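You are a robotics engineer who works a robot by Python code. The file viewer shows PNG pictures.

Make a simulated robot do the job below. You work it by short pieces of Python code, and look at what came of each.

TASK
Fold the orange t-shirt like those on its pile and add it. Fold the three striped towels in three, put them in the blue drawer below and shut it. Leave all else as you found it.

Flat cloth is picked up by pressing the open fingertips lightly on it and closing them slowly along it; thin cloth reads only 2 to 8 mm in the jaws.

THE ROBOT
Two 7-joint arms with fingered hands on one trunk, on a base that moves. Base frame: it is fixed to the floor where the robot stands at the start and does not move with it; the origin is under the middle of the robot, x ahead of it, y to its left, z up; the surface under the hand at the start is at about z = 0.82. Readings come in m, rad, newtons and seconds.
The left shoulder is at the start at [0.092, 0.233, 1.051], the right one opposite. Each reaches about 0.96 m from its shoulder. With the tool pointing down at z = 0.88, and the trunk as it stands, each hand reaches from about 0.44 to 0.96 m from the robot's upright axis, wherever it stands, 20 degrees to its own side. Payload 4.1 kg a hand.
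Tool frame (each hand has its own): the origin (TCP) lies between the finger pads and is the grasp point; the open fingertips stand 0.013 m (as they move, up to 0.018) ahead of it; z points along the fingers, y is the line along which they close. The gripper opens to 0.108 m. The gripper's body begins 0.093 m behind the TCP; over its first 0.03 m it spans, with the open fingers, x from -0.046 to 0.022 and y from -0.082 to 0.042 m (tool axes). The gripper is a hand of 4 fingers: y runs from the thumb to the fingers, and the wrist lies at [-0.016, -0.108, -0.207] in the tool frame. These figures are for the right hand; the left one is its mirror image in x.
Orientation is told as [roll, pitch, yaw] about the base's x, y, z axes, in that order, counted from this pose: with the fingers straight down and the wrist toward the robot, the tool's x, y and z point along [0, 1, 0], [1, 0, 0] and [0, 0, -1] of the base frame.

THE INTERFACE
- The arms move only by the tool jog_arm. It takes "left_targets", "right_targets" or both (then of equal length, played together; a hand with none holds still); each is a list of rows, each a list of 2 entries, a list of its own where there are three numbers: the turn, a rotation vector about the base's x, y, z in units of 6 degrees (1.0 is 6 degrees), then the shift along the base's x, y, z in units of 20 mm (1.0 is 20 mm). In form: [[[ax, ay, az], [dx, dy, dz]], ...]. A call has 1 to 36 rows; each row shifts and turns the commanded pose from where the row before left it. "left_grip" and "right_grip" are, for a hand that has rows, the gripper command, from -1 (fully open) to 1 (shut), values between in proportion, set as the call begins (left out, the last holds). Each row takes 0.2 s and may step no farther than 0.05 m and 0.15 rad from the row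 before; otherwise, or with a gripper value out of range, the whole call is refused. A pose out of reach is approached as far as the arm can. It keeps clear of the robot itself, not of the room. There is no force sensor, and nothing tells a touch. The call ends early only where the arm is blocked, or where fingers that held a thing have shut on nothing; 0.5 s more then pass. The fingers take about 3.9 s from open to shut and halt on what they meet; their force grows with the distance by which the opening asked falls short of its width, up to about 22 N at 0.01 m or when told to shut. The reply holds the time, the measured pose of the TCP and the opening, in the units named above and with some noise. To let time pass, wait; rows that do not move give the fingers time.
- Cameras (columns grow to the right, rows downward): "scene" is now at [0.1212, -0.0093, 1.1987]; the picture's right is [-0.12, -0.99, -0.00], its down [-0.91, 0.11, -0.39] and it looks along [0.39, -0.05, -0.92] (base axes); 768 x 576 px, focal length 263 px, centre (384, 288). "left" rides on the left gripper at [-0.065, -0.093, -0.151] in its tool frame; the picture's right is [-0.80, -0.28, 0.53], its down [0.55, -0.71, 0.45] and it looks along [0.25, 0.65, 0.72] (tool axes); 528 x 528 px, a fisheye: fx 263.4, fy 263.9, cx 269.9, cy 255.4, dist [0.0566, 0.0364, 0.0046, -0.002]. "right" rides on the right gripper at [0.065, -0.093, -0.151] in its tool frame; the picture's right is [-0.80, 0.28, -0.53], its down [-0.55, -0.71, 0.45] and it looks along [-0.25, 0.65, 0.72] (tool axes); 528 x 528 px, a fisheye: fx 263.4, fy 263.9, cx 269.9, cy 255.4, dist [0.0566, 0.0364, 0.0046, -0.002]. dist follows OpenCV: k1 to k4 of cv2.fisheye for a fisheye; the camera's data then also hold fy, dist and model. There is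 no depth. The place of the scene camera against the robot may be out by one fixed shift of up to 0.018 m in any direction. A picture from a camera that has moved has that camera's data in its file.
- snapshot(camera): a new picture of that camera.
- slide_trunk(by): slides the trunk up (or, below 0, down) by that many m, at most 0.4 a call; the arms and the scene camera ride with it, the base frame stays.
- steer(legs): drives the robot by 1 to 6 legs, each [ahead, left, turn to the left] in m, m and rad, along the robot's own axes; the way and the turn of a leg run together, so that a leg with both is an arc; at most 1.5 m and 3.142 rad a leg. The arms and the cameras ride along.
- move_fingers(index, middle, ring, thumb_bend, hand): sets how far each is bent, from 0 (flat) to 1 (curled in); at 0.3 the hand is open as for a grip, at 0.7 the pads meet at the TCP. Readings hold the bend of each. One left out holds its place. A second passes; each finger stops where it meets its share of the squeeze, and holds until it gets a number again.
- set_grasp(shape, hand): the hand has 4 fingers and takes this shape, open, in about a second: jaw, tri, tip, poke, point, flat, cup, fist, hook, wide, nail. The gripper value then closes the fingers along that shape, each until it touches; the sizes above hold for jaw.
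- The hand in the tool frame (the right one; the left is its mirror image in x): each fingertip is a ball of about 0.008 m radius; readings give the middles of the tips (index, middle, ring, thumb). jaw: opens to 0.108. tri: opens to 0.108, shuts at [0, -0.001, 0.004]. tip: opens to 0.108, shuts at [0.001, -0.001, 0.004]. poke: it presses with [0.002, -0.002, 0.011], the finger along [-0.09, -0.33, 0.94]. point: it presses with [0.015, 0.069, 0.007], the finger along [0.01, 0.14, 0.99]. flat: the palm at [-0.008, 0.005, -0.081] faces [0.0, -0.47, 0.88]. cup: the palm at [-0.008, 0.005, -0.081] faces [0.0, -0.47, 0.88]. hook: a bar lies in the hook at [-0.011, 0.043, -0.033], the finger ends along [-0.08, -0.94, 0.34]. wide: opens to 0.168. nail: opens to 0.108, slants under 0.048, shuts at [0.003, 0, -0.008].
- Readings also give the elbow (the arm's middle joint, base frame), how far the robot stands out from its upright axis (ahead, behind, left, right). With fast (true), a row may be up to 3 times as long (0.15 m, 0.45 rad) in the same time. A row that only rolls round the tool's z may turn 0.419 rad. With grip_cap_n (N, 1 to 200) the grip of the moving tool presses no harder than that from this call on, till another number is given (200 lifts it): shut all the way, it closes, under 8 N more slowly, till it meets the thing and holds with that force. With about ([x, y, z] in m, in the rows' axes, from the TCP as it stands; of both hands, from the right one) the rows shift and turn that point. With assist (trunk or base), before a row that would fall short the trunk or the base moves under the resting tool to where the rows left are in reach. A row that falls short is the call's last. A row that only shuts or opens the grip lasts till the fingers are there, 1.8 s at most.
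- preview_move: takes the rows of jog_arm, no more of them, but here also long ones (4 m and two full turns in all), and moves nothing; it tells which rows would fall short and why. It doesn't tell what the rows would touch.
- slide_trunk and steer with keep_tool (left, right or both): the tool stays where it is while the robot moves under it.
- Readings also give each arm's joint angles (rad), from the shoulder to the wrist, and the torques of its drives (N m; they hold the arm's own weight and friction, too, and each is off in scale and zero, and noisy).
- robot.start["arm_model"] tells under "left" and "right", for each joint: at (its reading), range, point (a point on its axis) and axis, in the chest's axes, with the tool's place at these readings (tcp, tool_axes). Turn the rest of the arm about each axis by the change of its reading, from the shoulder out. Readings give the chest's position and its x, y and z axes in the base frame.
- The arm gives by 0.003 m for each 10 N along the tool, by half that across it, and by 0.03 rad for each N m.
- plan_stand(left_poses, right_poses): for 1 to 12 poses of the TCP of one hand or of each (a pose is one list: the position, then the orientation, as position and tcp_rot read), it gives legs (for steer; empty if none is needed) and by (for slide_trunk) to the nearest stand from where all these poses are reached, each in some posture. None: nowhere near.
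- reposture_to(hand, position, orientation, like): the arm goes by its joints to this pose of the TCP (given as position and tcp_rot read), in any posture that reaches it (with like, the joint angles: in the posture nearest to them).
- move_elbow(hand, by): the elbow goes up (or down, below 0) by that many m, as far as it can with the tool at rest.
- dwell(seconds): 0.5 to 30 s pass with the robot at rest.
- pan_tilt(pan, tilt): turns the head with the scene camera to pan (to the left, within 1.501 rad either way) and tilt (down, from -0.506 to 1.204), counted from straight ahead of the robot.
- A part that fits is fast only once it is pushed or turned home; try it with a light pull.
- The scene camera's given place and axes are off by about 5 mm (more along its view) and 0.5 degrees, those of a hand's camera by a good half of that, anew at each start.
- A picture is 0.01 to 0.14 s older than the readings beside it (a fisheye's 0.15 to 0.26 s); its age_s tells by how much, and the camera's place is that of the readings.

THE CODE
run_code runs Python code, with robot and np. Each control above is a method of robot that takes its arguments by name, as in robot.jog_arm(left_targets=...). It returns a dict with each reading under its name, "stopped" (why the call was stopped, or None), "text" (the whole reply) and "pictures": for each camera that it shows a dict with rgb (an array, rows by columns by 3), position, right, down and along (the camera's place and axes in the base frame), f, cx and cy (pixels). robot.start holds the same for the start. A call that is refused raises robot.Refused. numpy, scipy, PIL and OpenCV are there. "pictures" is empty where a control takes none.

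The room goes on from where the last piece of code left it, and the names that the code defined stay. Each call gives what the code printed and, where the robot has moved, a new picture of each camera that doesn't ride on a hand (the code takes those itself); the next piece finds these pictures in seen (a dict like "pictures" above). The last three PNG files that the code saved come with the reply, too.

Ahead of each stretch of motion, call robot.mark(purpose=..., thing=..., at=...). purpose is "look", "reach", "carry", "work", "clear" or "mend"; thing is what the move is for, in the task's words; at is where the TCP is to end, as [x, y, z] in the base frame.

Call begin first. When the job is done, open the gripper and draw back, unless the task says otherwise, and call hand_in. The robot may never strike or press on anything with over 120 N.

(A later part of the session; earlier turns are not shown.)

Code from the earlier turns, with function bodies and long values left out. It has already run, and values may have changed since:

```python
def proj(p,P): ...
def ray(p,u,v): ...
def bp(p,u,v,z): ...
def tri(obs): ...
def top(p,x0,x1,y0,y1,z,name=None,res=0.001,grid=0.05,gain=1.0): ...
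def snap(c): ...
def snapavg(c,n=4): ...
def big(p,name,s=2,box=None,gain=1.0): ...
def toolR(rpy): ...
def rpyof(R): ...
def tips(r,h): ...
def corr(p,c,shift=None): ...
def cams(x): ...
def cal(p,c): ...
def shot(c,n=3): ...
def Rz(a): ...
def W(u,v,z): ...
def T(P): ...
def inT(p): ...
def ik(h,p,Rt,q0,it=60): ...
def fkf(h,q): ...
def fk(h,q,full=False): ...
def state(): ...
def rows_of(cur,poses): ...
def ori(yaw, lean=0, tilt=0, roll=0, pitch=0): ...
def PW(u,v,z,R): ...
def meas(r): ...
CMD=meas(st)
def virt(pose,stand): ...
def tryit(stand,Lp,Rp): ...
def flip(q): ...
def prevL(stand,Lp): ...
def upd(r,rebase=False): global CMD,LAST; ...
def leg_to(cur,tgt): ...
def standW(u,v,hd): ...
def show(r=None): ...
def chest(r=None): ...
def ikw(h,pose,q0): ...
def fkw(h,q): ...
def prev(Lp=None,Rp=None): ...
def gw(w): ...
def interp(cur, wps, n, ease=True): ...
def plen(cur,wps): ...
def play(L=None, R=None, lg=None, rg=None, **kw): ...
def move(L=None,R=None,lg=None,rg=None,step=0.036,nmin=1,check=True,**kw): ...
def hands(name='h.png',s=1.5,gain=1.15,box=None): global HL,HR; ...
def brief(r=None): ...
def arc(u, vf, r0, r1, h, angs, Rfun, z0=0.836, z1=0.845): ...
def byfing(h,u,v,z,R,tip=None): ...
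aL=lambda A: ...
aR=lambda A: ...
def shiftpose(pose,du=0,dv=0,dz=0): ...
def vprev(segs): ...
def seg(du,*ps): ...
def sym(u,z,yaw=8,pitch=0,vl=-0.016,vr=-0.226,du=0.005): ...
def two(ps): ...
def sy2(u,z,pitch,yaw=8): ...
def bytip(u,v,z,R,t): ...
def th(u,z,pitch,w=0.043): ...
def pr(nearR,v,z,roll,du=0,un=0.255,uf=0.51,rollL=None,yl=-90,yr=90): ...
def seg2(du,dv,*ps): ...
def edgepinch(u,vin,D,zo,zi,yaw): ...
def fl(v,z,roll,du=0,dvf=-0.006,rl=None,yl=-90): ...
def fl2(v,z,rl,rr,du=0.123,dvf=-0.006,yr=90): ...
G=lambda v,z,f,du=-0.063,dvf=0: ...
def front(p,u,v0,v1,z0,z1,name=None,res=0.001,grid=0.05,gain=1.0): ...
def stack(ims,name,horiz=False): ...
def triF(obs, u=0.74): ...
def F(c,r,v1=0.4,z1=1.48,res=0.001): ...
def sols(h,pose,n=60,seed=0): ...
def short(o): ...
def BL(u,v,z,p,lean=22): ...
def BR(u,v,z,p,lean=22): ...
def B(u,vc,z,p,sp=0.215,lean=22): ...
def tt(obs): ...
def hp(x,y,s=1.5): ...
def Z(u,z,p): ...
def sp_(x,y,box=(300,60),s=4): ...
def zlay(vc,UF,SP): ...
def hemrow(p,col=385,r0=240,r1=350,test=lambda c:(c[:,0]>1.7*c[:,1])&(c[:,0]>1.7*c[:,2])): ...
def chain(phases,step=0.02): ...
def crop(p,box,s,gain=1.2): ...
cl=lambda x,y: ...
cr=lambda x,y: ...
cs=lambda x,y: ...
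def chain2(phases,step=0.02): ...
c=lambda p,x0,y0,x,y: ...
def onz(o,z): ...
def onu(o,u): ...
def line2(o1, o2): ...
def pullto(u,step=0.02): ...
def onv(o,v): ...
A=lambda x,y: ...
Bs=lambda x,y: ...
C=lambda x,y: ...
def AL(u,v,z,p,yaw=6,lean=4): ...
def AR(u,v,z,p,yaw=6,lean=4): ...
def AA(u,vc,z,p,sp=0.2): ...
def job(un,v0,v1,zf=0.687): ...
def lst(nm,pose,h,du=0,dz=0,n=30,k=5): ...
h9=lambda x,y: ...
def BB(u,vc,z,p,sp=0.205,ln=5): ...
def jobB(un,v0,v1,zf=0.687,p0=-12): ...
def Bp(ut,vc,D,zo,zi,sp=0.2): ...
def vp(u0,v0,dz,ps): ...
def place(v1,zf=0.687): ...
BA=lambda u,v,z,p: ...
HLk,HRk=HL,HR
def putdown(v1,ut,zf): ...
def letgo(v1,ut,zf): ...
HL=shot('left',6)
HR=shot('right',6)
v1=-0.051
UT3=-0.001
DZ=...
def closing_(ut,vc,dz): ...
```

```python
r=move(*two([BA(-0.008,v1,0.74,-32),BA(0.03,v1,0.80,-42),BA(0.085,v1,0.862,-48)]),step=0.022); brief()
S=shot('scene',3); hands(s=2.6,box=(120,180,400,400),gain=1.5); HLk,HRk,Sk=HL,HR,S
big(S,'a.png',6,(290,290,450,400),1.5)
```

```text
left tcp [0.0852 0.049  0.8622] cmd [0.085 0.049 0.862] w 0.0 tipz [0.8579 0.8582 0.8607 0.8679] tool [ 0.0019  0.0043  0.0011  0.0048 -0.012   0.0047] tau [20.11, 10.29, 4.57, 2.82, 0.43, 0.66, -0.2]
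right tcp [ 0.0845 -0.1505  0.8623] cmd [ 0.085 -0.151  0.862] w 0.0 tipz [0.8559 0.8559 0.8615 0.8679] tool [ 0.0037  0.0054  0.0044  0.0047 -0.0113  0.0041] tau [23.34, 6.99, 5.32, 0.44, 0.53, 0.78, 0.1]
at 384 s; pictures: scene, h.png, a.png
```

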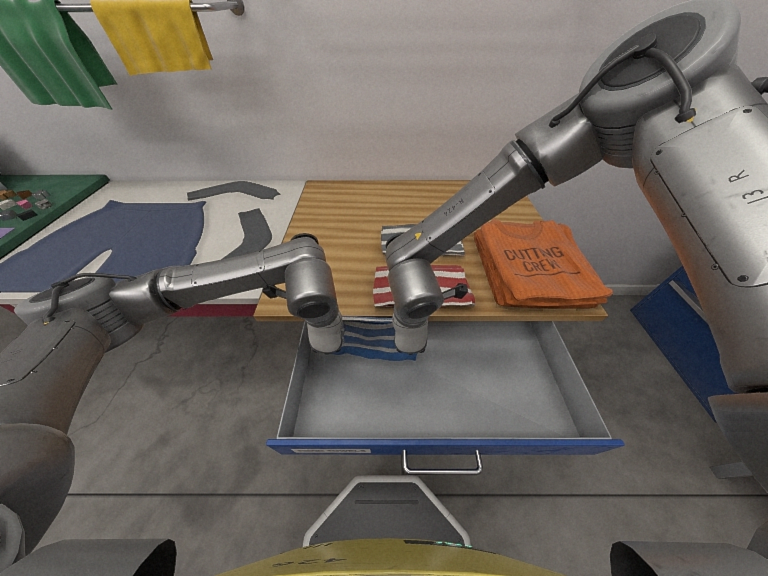

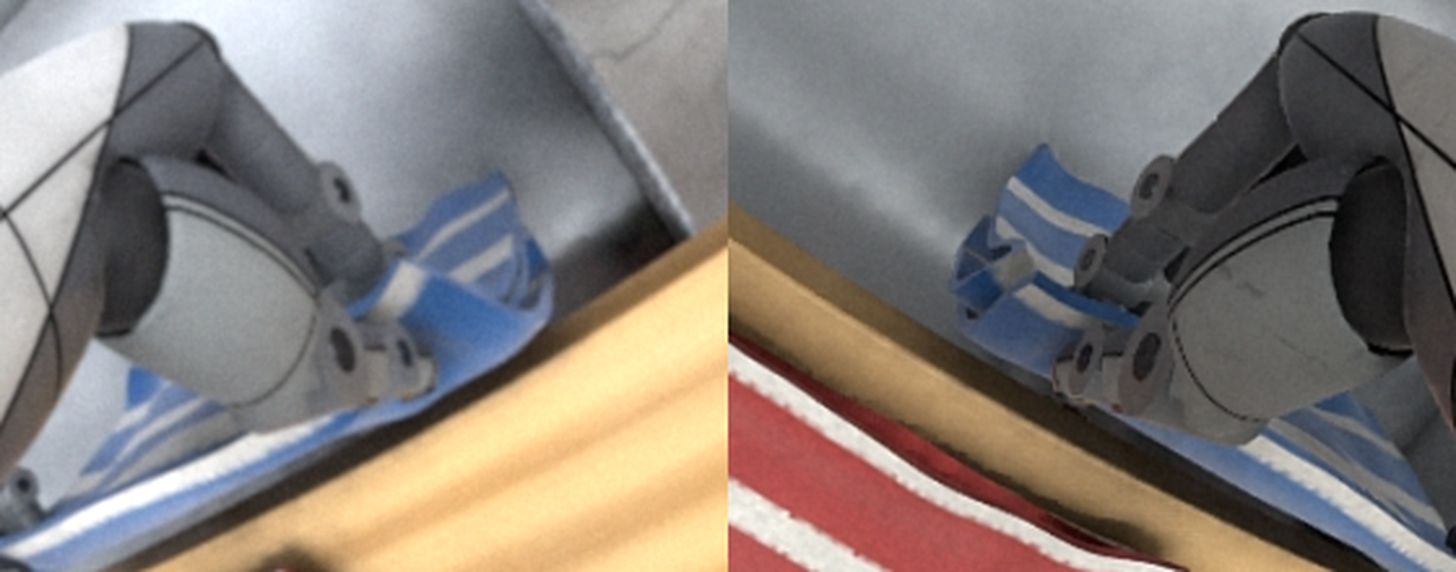

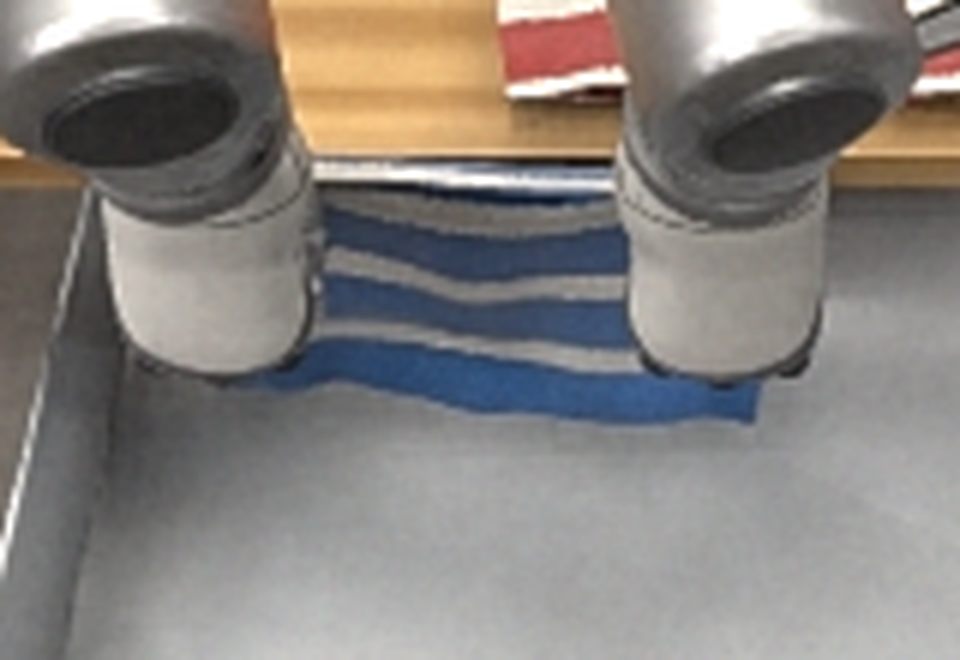

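```python
print('R corner',tt([(HR,241.6,234.7),(S,415.4,360.1)]),tt([(HR,241.6,234.7),(S,415.4,360.1),(HL,169,320.3)]))
print('L corner',tt([(HL,311.2,246),(S,323.8,354)]))
stack([crop(HL,(135,300,215,385),8,1.5),crop(HR,(310,305,400,390),8,1.9)],'a.png',True)
```

```text
R corner (array([ 0.065 , -0.1731,  0.7107]), [[0.4, 0.9], [0.3, 0.2]]) (array([ 0.0662, -0.1718,  0.6973]), [[0.2, 0.6], [-0.6, 2.0], [-0.0, 3.4]])
L corner (array([0.0842, 0.0861, 0.7165]), [[0.4, -2.5], [0.8, -0.8]])
at 384 s; pictures: a.png
```

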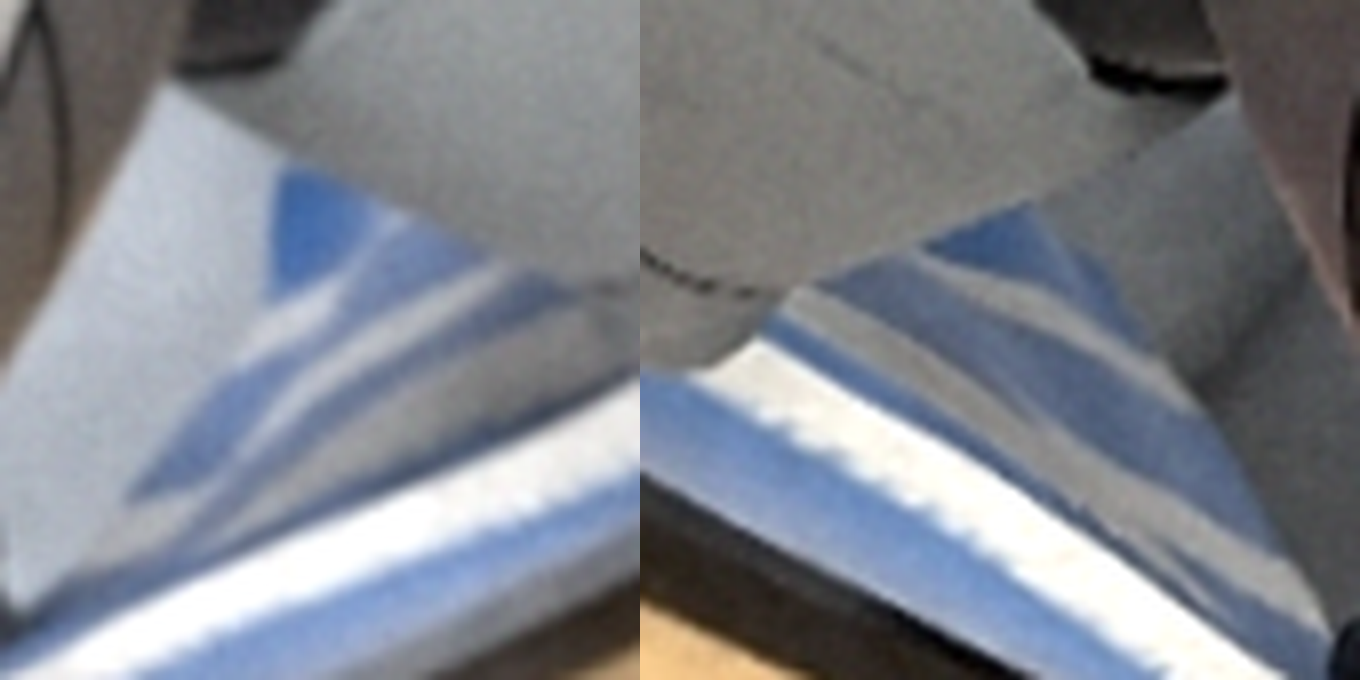

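```python
S=shot('scene',3); HL=shot('left',4); HR=shot('right',4)
stack([crop(HR,(195,220,285,310),9,1.9),crop(HL,(135,300,215,390),9,1.5)],'a.png',True)
stack([crop(HL,(260,230,350,320),9,1.5),crop(S,(310,305,430,370),8,1.5)],'b.png',True)
print('R corner',tt([(HR,241.6,234.7),(HL,169.6,320.8)]))
print('R stripe7',tt([(HR,228.2,249.7),(HL,166.5,341.5)]))
print('R stripe6',tt([(HR,224.3,267.4),(HL,147.7,365.8)]))
```

```text
R corner (array([ 0.0649, -0.1717,  0.6919]), [[0.7, -0.9], [0.5, 0.7]])
R stripe7 (array([ 0.0856, -0.1781,  0.7215]), [[0.6, -0.8], [0.4, 0.6]])
R stripe6 (array([ 0.0906, -0.1784,  0.7817]), [[1.0, -1.5], [0.6, 1.1]])
at 384 s; pictures: a.png, b.png
```

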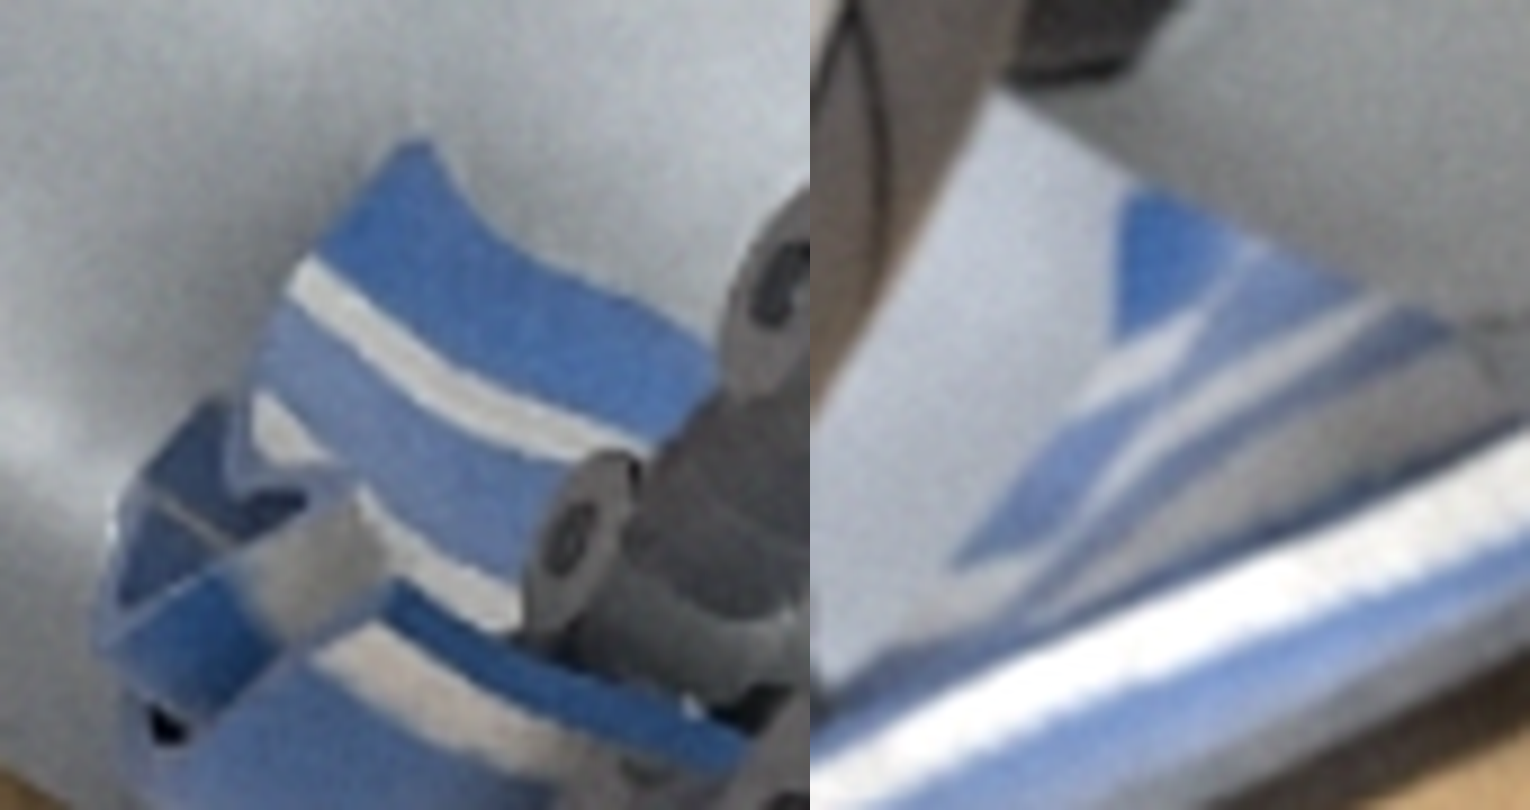

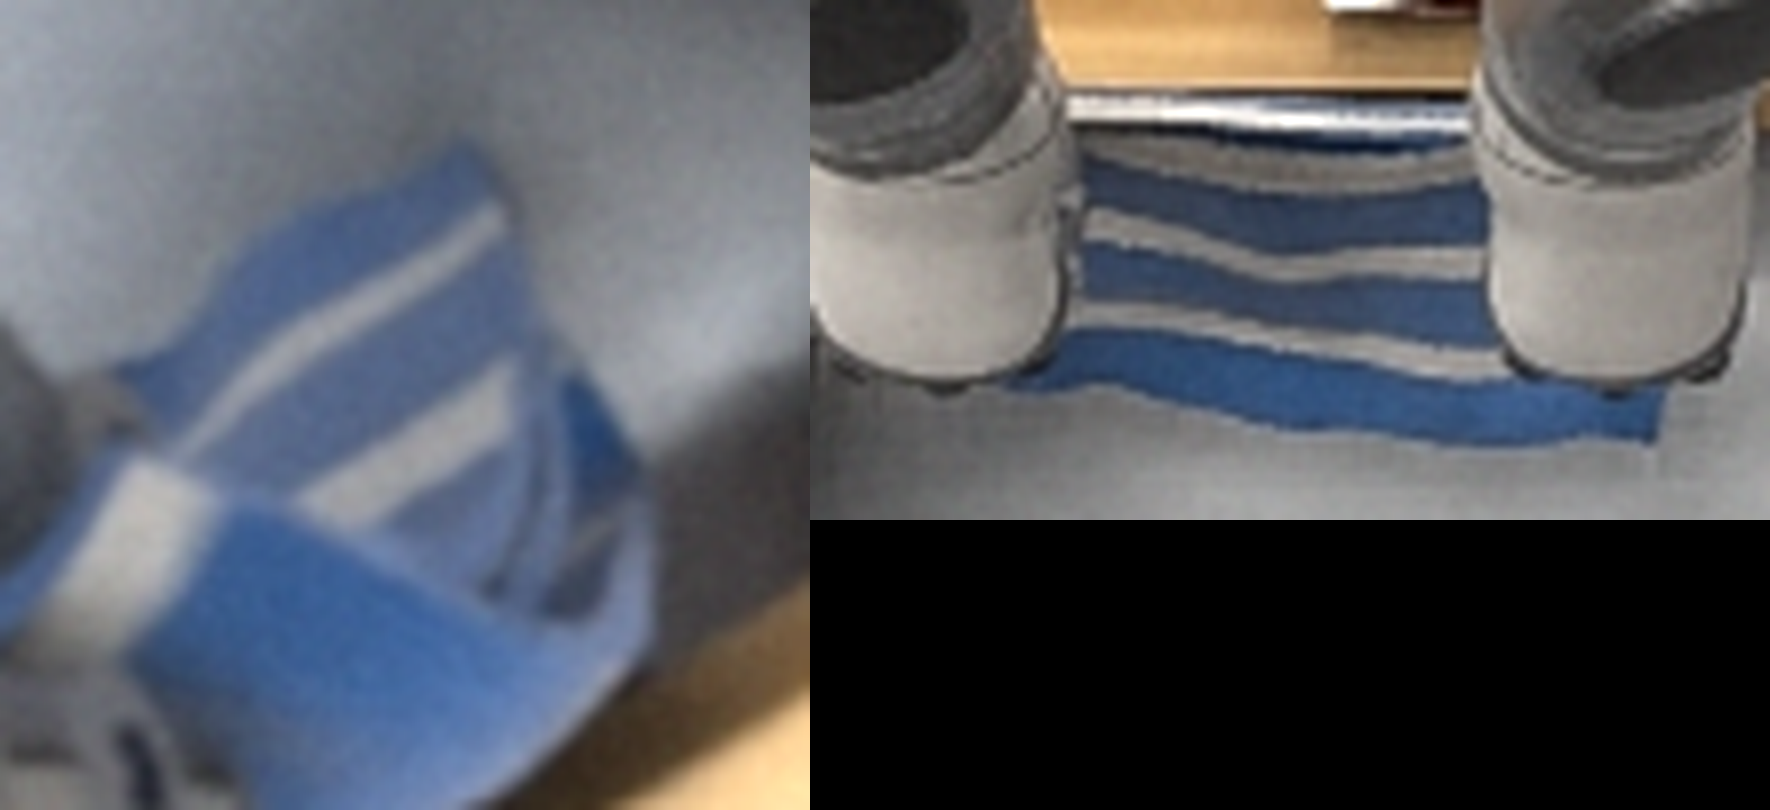

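```python
r=move(*two([BA(0.102,v1,0.887,-48)]),step=0.012)
S=shot('scene',3); HL=shot('left',4); HR=shot('right',4)
stack([crop(HR,(195,220,285,310),9,1.9),crop(HL,(135,300,215,390),9,1.5)],'a.png',True)
stack([crop(HL,(260,230,350,320),9,1.5),crop(HR,(310,300,400,390),9,1.9)],'b.png',True)
big(S,'c.png',7,(300,290,440,380),1.5)
```

```text
at 386 s; pictures: scene, a.png, b.png, c.png
```

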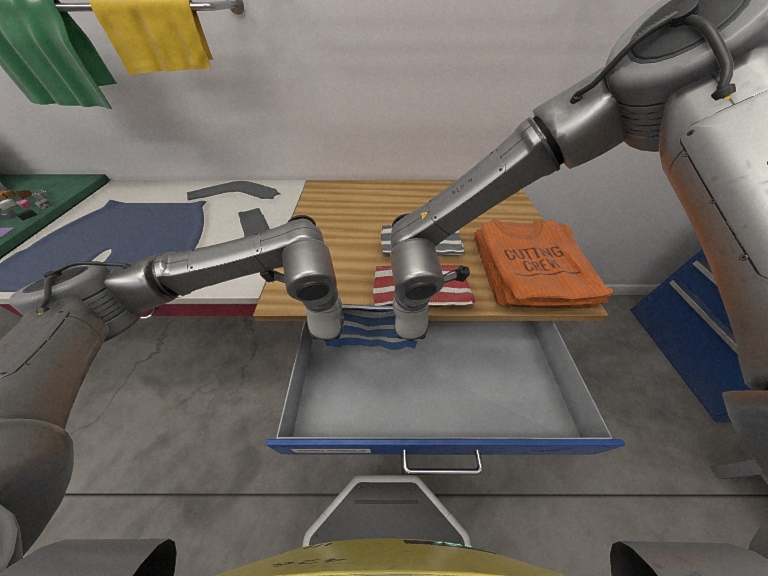

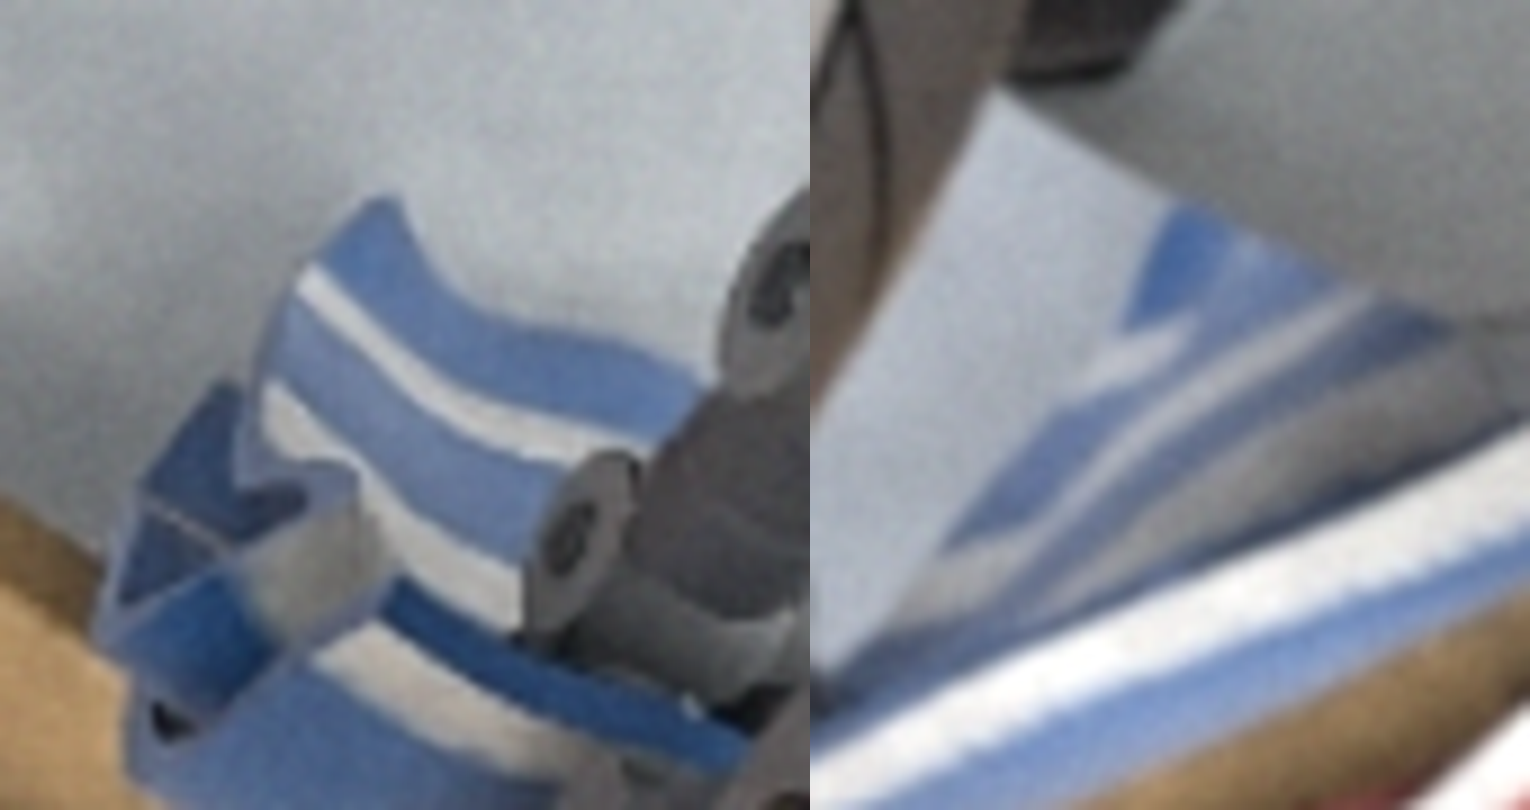

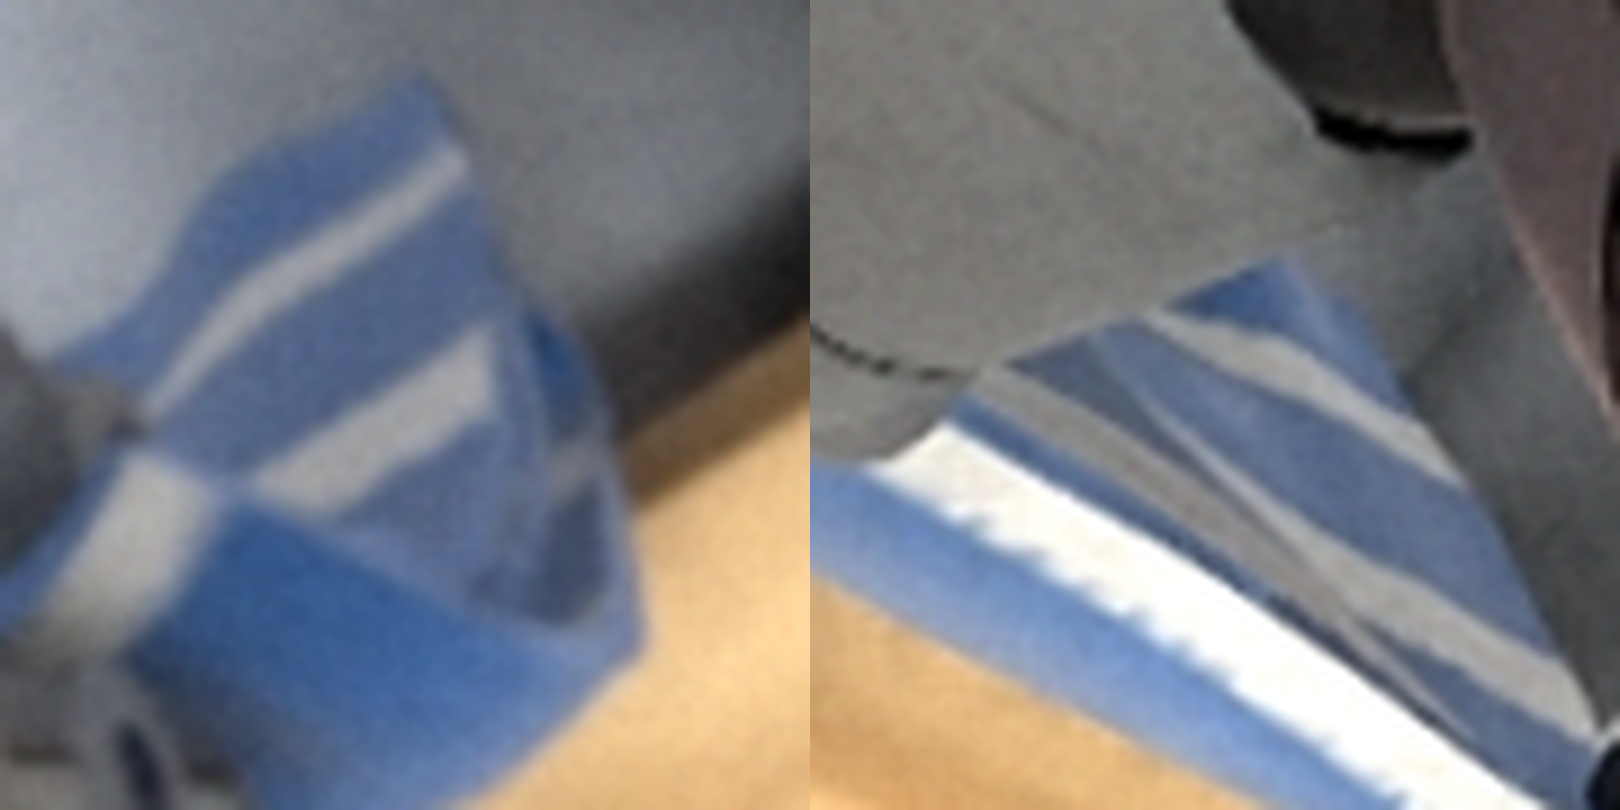

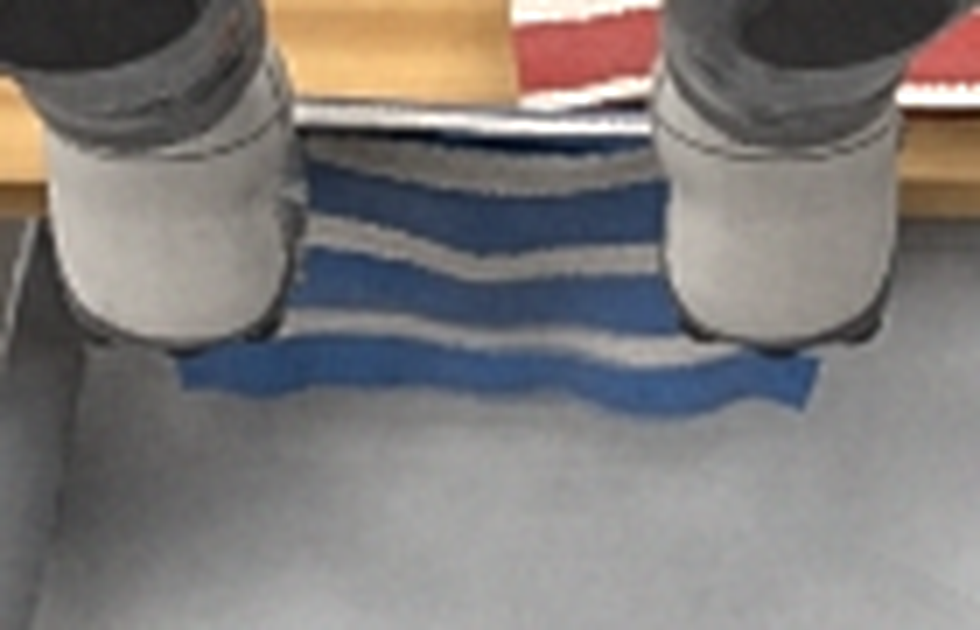

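```python
f=lambda p,x0,y0,x,y,s=9:(p,x0+x/s-0.44,y0+y/s-0.44)
print('R corner',tt([f(HR,195,220,385,195),f(HL,135,300,1178-810,200),f(S,300,290,805,410,7)]))
print('R stripe7',tt([f(HR,195,220,305,272),f(HL,135,300,1095-810,370)]))
print('R stripe6',tt([f(HR,195,220,268,400),f(HL,135,300,920-810,590)]))
print('R stripe5',tt([f(HR,195,220,305,530),(HL,135+0,300+80)])[0])
print('L corner',tt([f(HL,260,230,420,72),f(HR,310,300,1378-810,335),f(S,300,290,184,388,7)]))
print('L stripe7',tt([f(HL,260,230,460,160),f(HR,310,300,1445-810,455)]))
print('L stripe6',tt([f(HL,260,230,495,360),f(HR,310,300,1580-810,700)]))
```

```text
R corner (array([ 0.0942, -0.1703,  0.7147]), [[0.7, 0.7], [0.1, 3.6], [-0.4, 1.9]])
R stripe7 (array([ 0.1031, -0.1782,  0.7465]), [[0.5, -0.7], [0.3, 0.6]])
R stripe6 (array([ 0.1067, -0.1805,  0.8059]), [[0.3, -0.4], [0.2, 0.3]])
R stripe5 [ 0.1073 -0.1755  0.841 ]
L corner (array([0.0962, 0.0819, 0.7338]), [[0.5, 3.2], [0.9, 0.4], [-0.3, 1.3]])
L stripe7 (array([0.1023, 0.0841, 0.7603]), [[0.4, 0.6], [0.3, -0.5]])
L stripe6 (array([0.1123, 0.0813, 0.8168]), [[0.3, 0.5], [0.2, -0.3]])
at 386 s; pictures: none, as the robot has not moved
```

```python
def BT(u,v,z,p,dr=0.0): return (BL(u,v+0.1,z,p,0),BR(u,v-0.1,z+dr,p,0))
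ph=[BT(0.108,v1,0.865,-48,0.010),BT(0.108,v1,0.847,-48,0.013)]
ph2=[BT(0.078,v1,0.843,-48,0.013),BT(0.05,v1,0.832,-48,0.013),BT(0.035,v1,0.82,-47,0.012)]
Ls,Rs=chain2([ph,ph2],0.011); o=prev(Ls,Rs); print(o)
if 'every row is in reach' in o:
    r=play(Ls,Rs); brief()
    S=shot('scene',3); HL=shot('left',4); HR=shot('right',4)
    stack([crop(HL,(260,230,360,340),7,1.5),crop(HR,(170,230,270,340),7,1.9)],'a.png',True)
    stack([crop(HL,(120,300,230,410),7,1.5),crop(HR,(300,300,410,410),7,1.9)],'b.png',True)
    big(S,'c.png',7,(300,310,440,400),1.5)
```

```text
every row is in reach
left tcp [0.0351 0.0486 0.8202] cmd [0.035 0.049 0.82 ] w 0.0 tipz [0.8159 0.8161 0.8187 0.8258] tool [ 0.0019  0.0043  0.0011  0.0048 -0.012   0.0047] tau [18.36, 8.82, 4.47, 3.26, 0.56, 0.54, -0.28]
right tcp [ 0.035  -0.1508  0.8322] cmd [ 0.035 -0.151  0.832] w 0.0 tipz [0.8258 0.8258 0.8313 0.8377] tool [ 0.0037  0.0054  0.0044  0.0047 -0.0113  0.0041] tau [22.31, 7.44, 4.83, 0.84, 0.85, 0.75, 0.04]
at 390 s; pictures: scene, a.png, b.png, c.png
```

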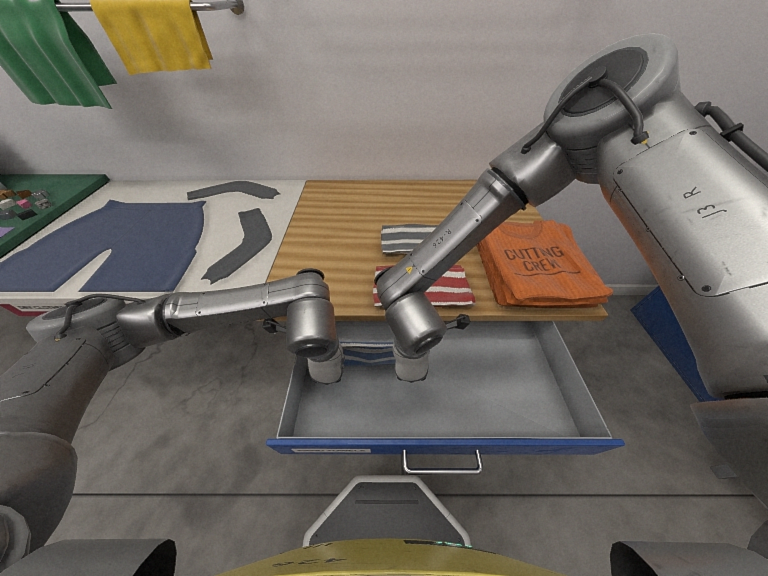

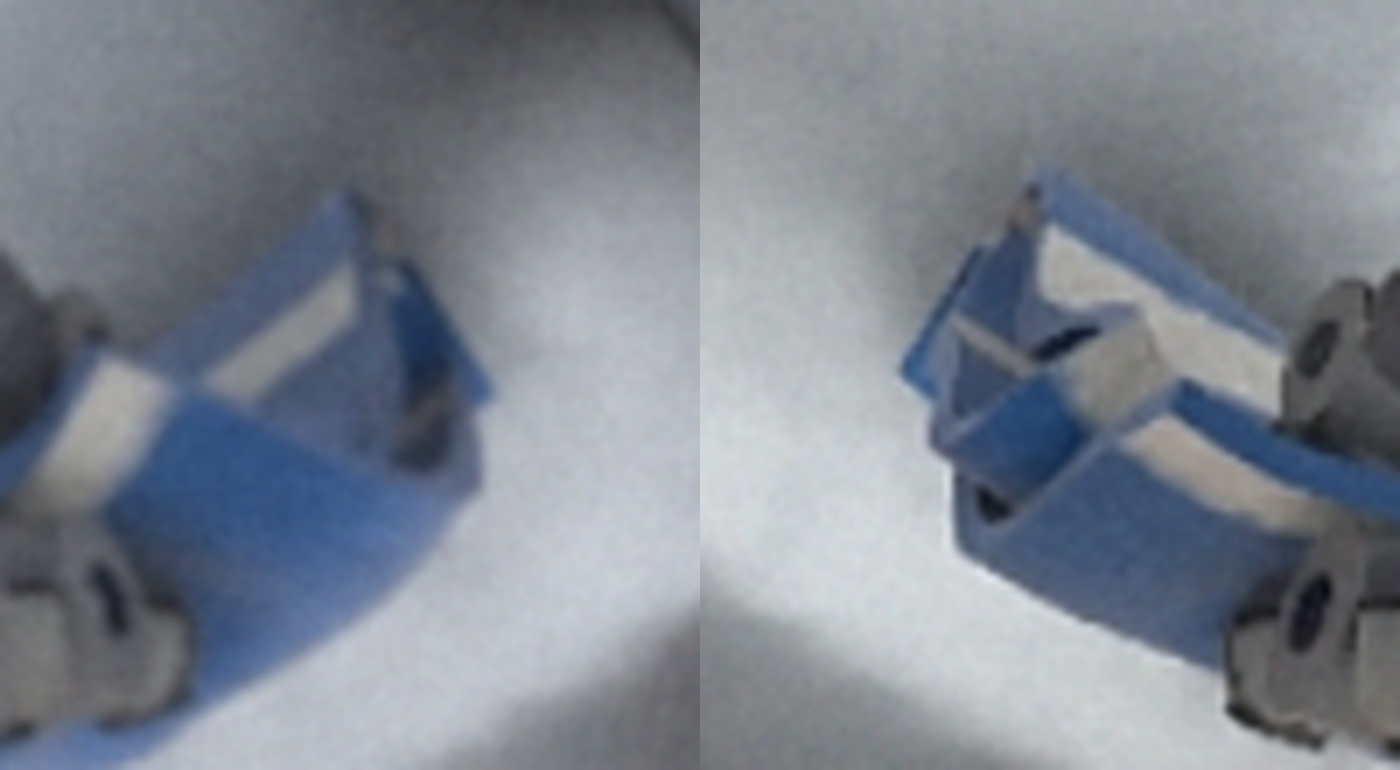

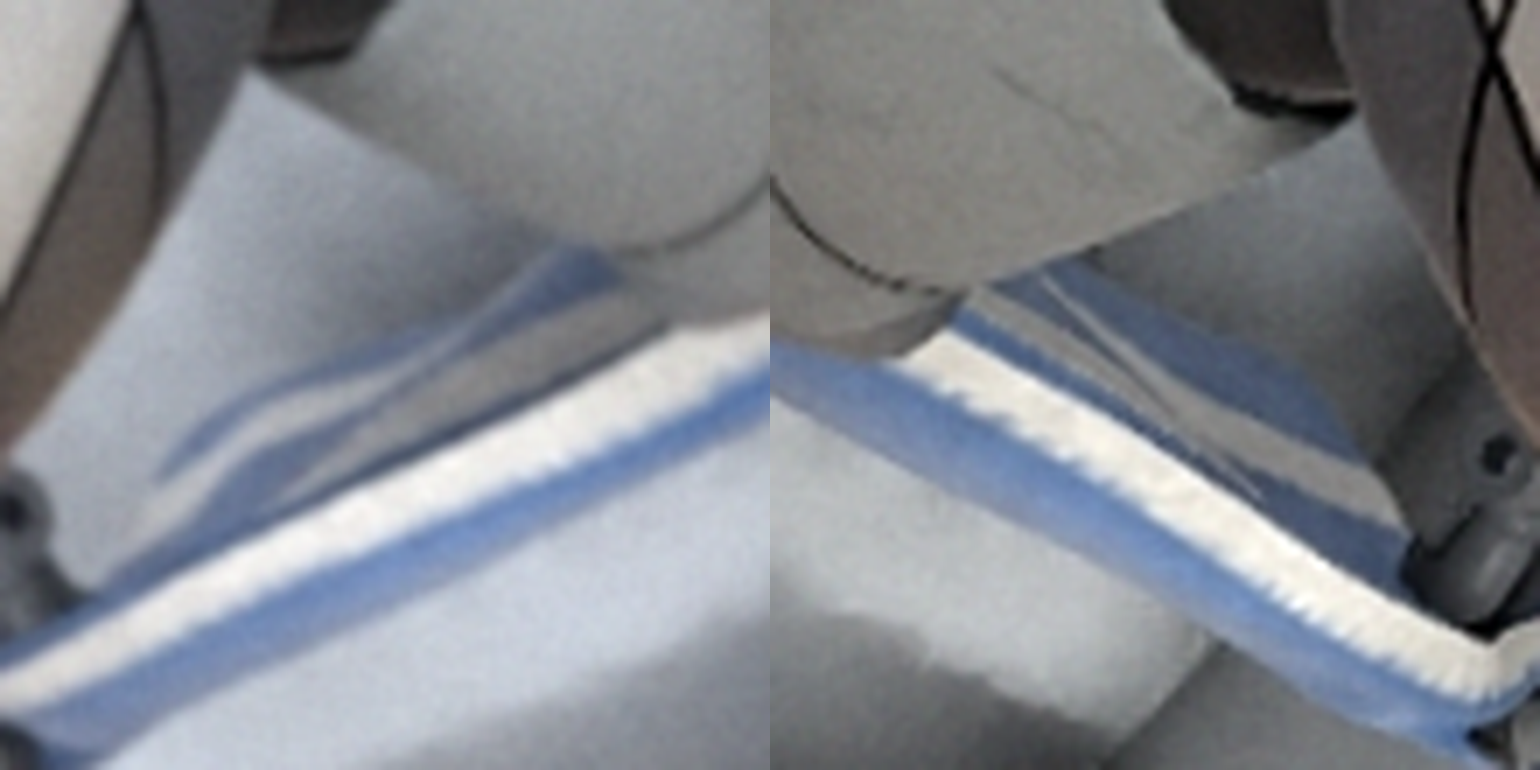

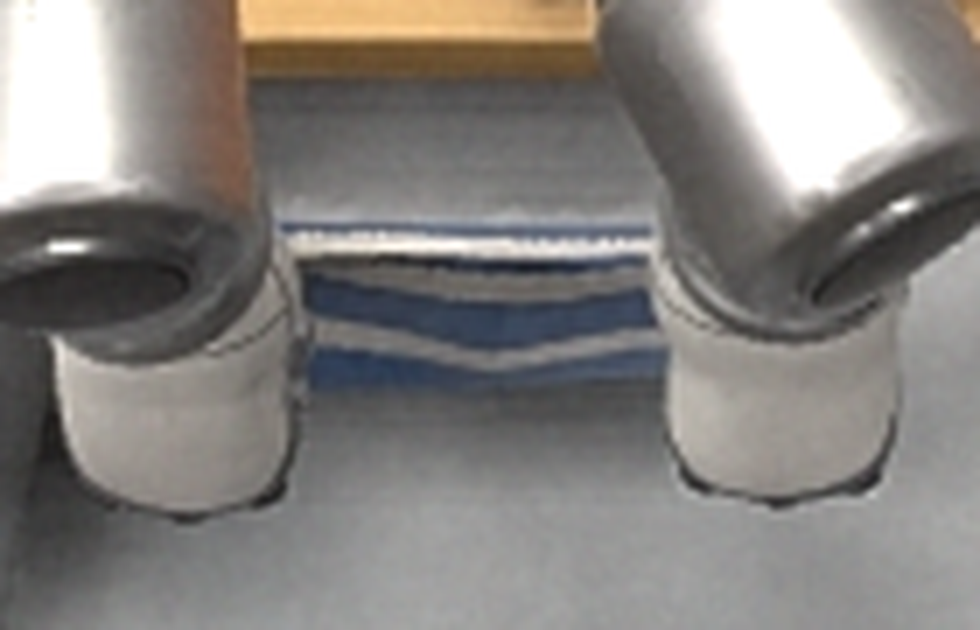

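```python
eL=onz((HL,330.3,286),0.692); eR=onz((HR,197.9,283.2),0.692); print(eL,eR)
ue=(eL[0]+eR[0])/2
uf=max(ue-0.130,-0.045); print(uf)
path=[BT(uf+0.042,v1,0.795,-45,0.010),BT(uf+0.02,v1,0.762,-38,0.006),BT(uf+0.006,v1,0.735,-31,0.002),BT(uf,v1,0.72,-27,0.0)]
r=move(*two(path),step=0.013); brief()
S=shot('scene',3); hands(s=2.2,box=(100,190,430,480),gain=1.5)
stack([top(inT(p),-0.16,0.2,-0.26,0.18,0.70,None,res=0.0007,gain=1.4) for p in (HL,HR)],'a.png',True)
big(S,'c.png',7,(300,330,440,425),1.5)
```

```text
[0.0853 0.0777 0.692 ] [ 0.0893 -0.1859  0.692 ]
-0.0427
left tcp [-0.0429  0.0484  0.7207] cmd [-0.0427  0.049   0.72  ] w 0.0 tipz [0.716  0.716  0.7196 0.722 ] tool [ 0.0019  0.0043  0.0011  0.0048 -0.012   0.0047] tau [15.86, 8.07, 3.31, 3.63, 0.85, 0.57, -0.16]
right tcp [-0.0419 -0.1508  0.7204] cmd [-0.0427 -0.151   0.72  ] w 0.0 tipz [0.7143 0.7142 0.7192 0.7221] tool [ 0.0039  0.0049  0.0044  0.0047 -0.0102  0.0033] tau [22.36, 6.86, 5.19, 3.2, 0.69, 0.62, 0.14]
at 393 s; pictures: scene, h.png, a.png, c.png
```

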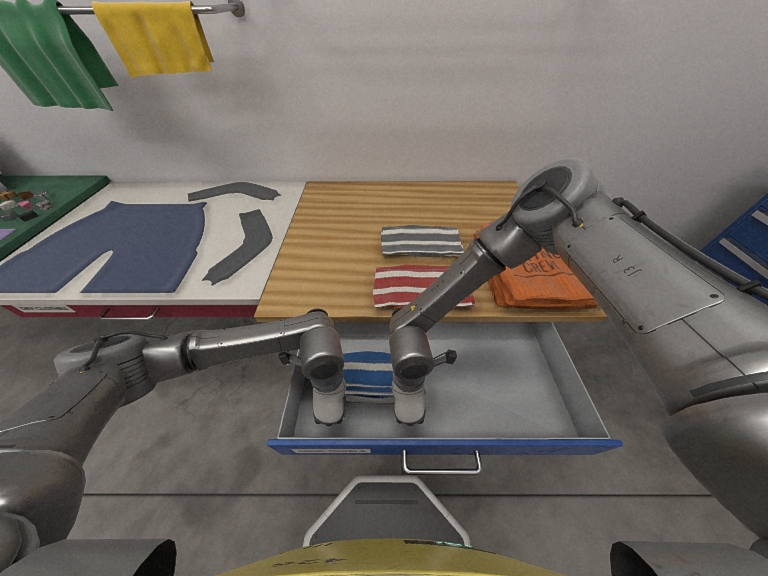

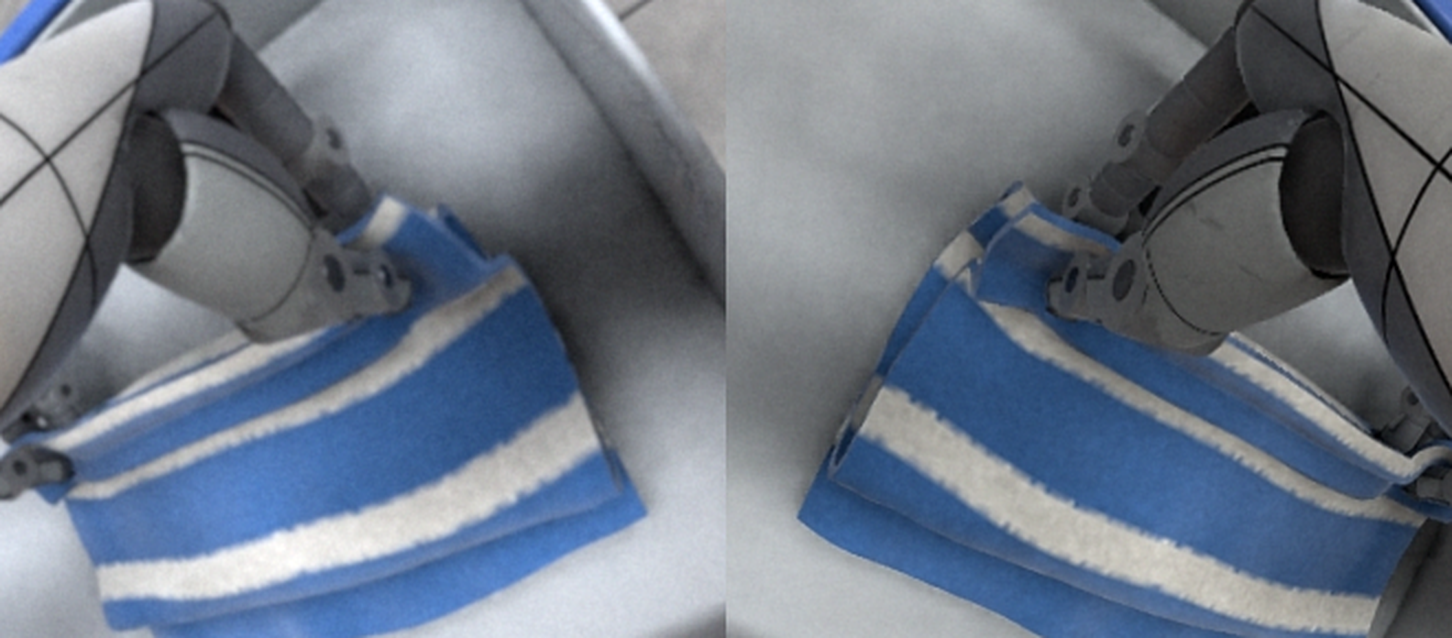

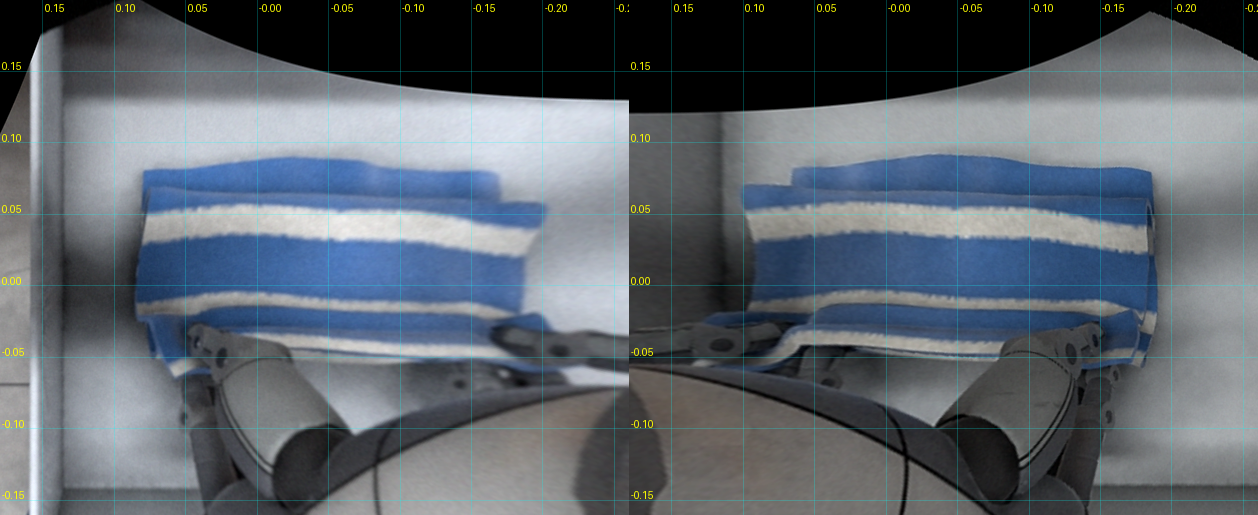

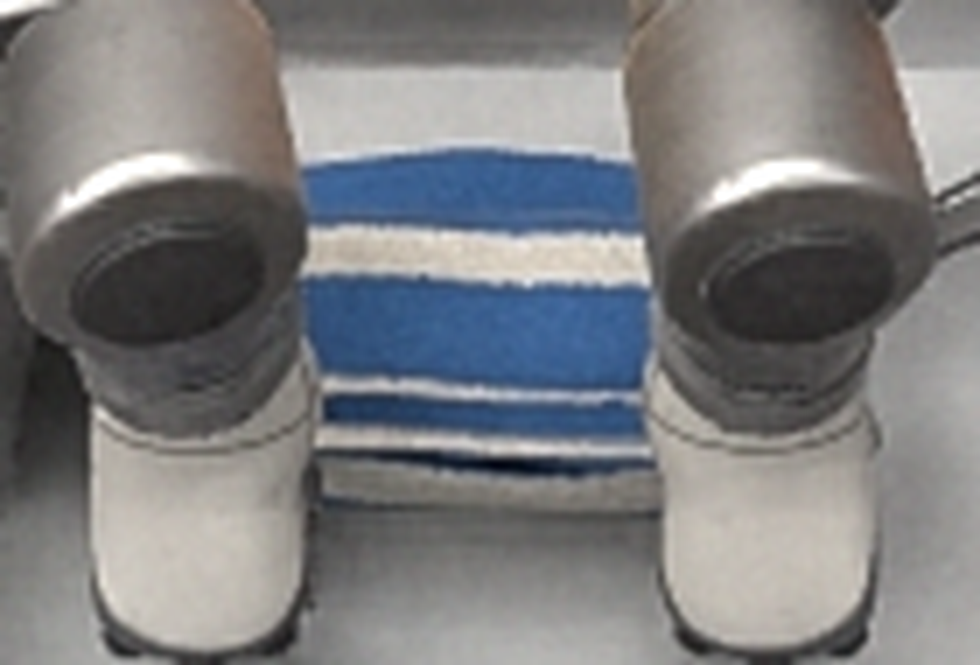

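```python
r=move(*two([BT(-0.050,v1,0.716,-23)]),step=0.006,nmin=2)
seq=[BT(u,v1,z,p) for u,z,p in ((-0.050,0.716,-23),(-0.051,0.716,-22),(-0.052,0.717,-21),(-0.053,0.717,-20),(-0.054,0.718,-19),(-0.055,0.718,-18),(-0.056,0.719,-17),(-0.057,0.719,-16),(-0.057,0.720,-15),(-0.059,0.73,-14),(-0.059,0.75,-14),(-0.056,0.78,-15),(-0.048,0.812,-17))]
o=prev(*two(seq)); print(o)
if 'every row is in reach' in o:
    robot.mark(purpose='clear',thing='blue striped towel',at=[float(x) for x in seq[-1][1][0]])
    r=play(*two(seq),lg=gw(0.048),rg=gw(0.048)); brief()
    hands(); S=shot('scene',2)
    stack([top(inT(p),-0.16,0.2,-0.26,0.18,0.70,None,res=0.0007,gain=1.4) for p in (HL,HR)],'a.png',True)
```

```text
every row is in reach
left tcp [-0.0485  0.048   0.8122] cmd [-0.048  0.049  0.812] w 0.0487 tipz [0.7995 0.7992 0.8032 0.8183] tool [ 0.0321  0.0035  0.032   0.0038 -0.0324  0.0035] tau [18.31, 7.33, 3.67, 4.56, 1.11, 0.34, -0.09]
right tcp [-0.0478 -0.1525  0.8122] cmd [-0.048 -0.151  0.812] w 0.048 tipz [0.7994 0.7996 0.8027 0.8186] tool [ 0.0309  0.0039  0.0308  0.0037 -0.0325  0.0033] tau [23.48, 5.75, 7.41, 2.58, 0.99, 0.37, 0.03]
at 398 s; pictures: scene, h.png, a.png
```

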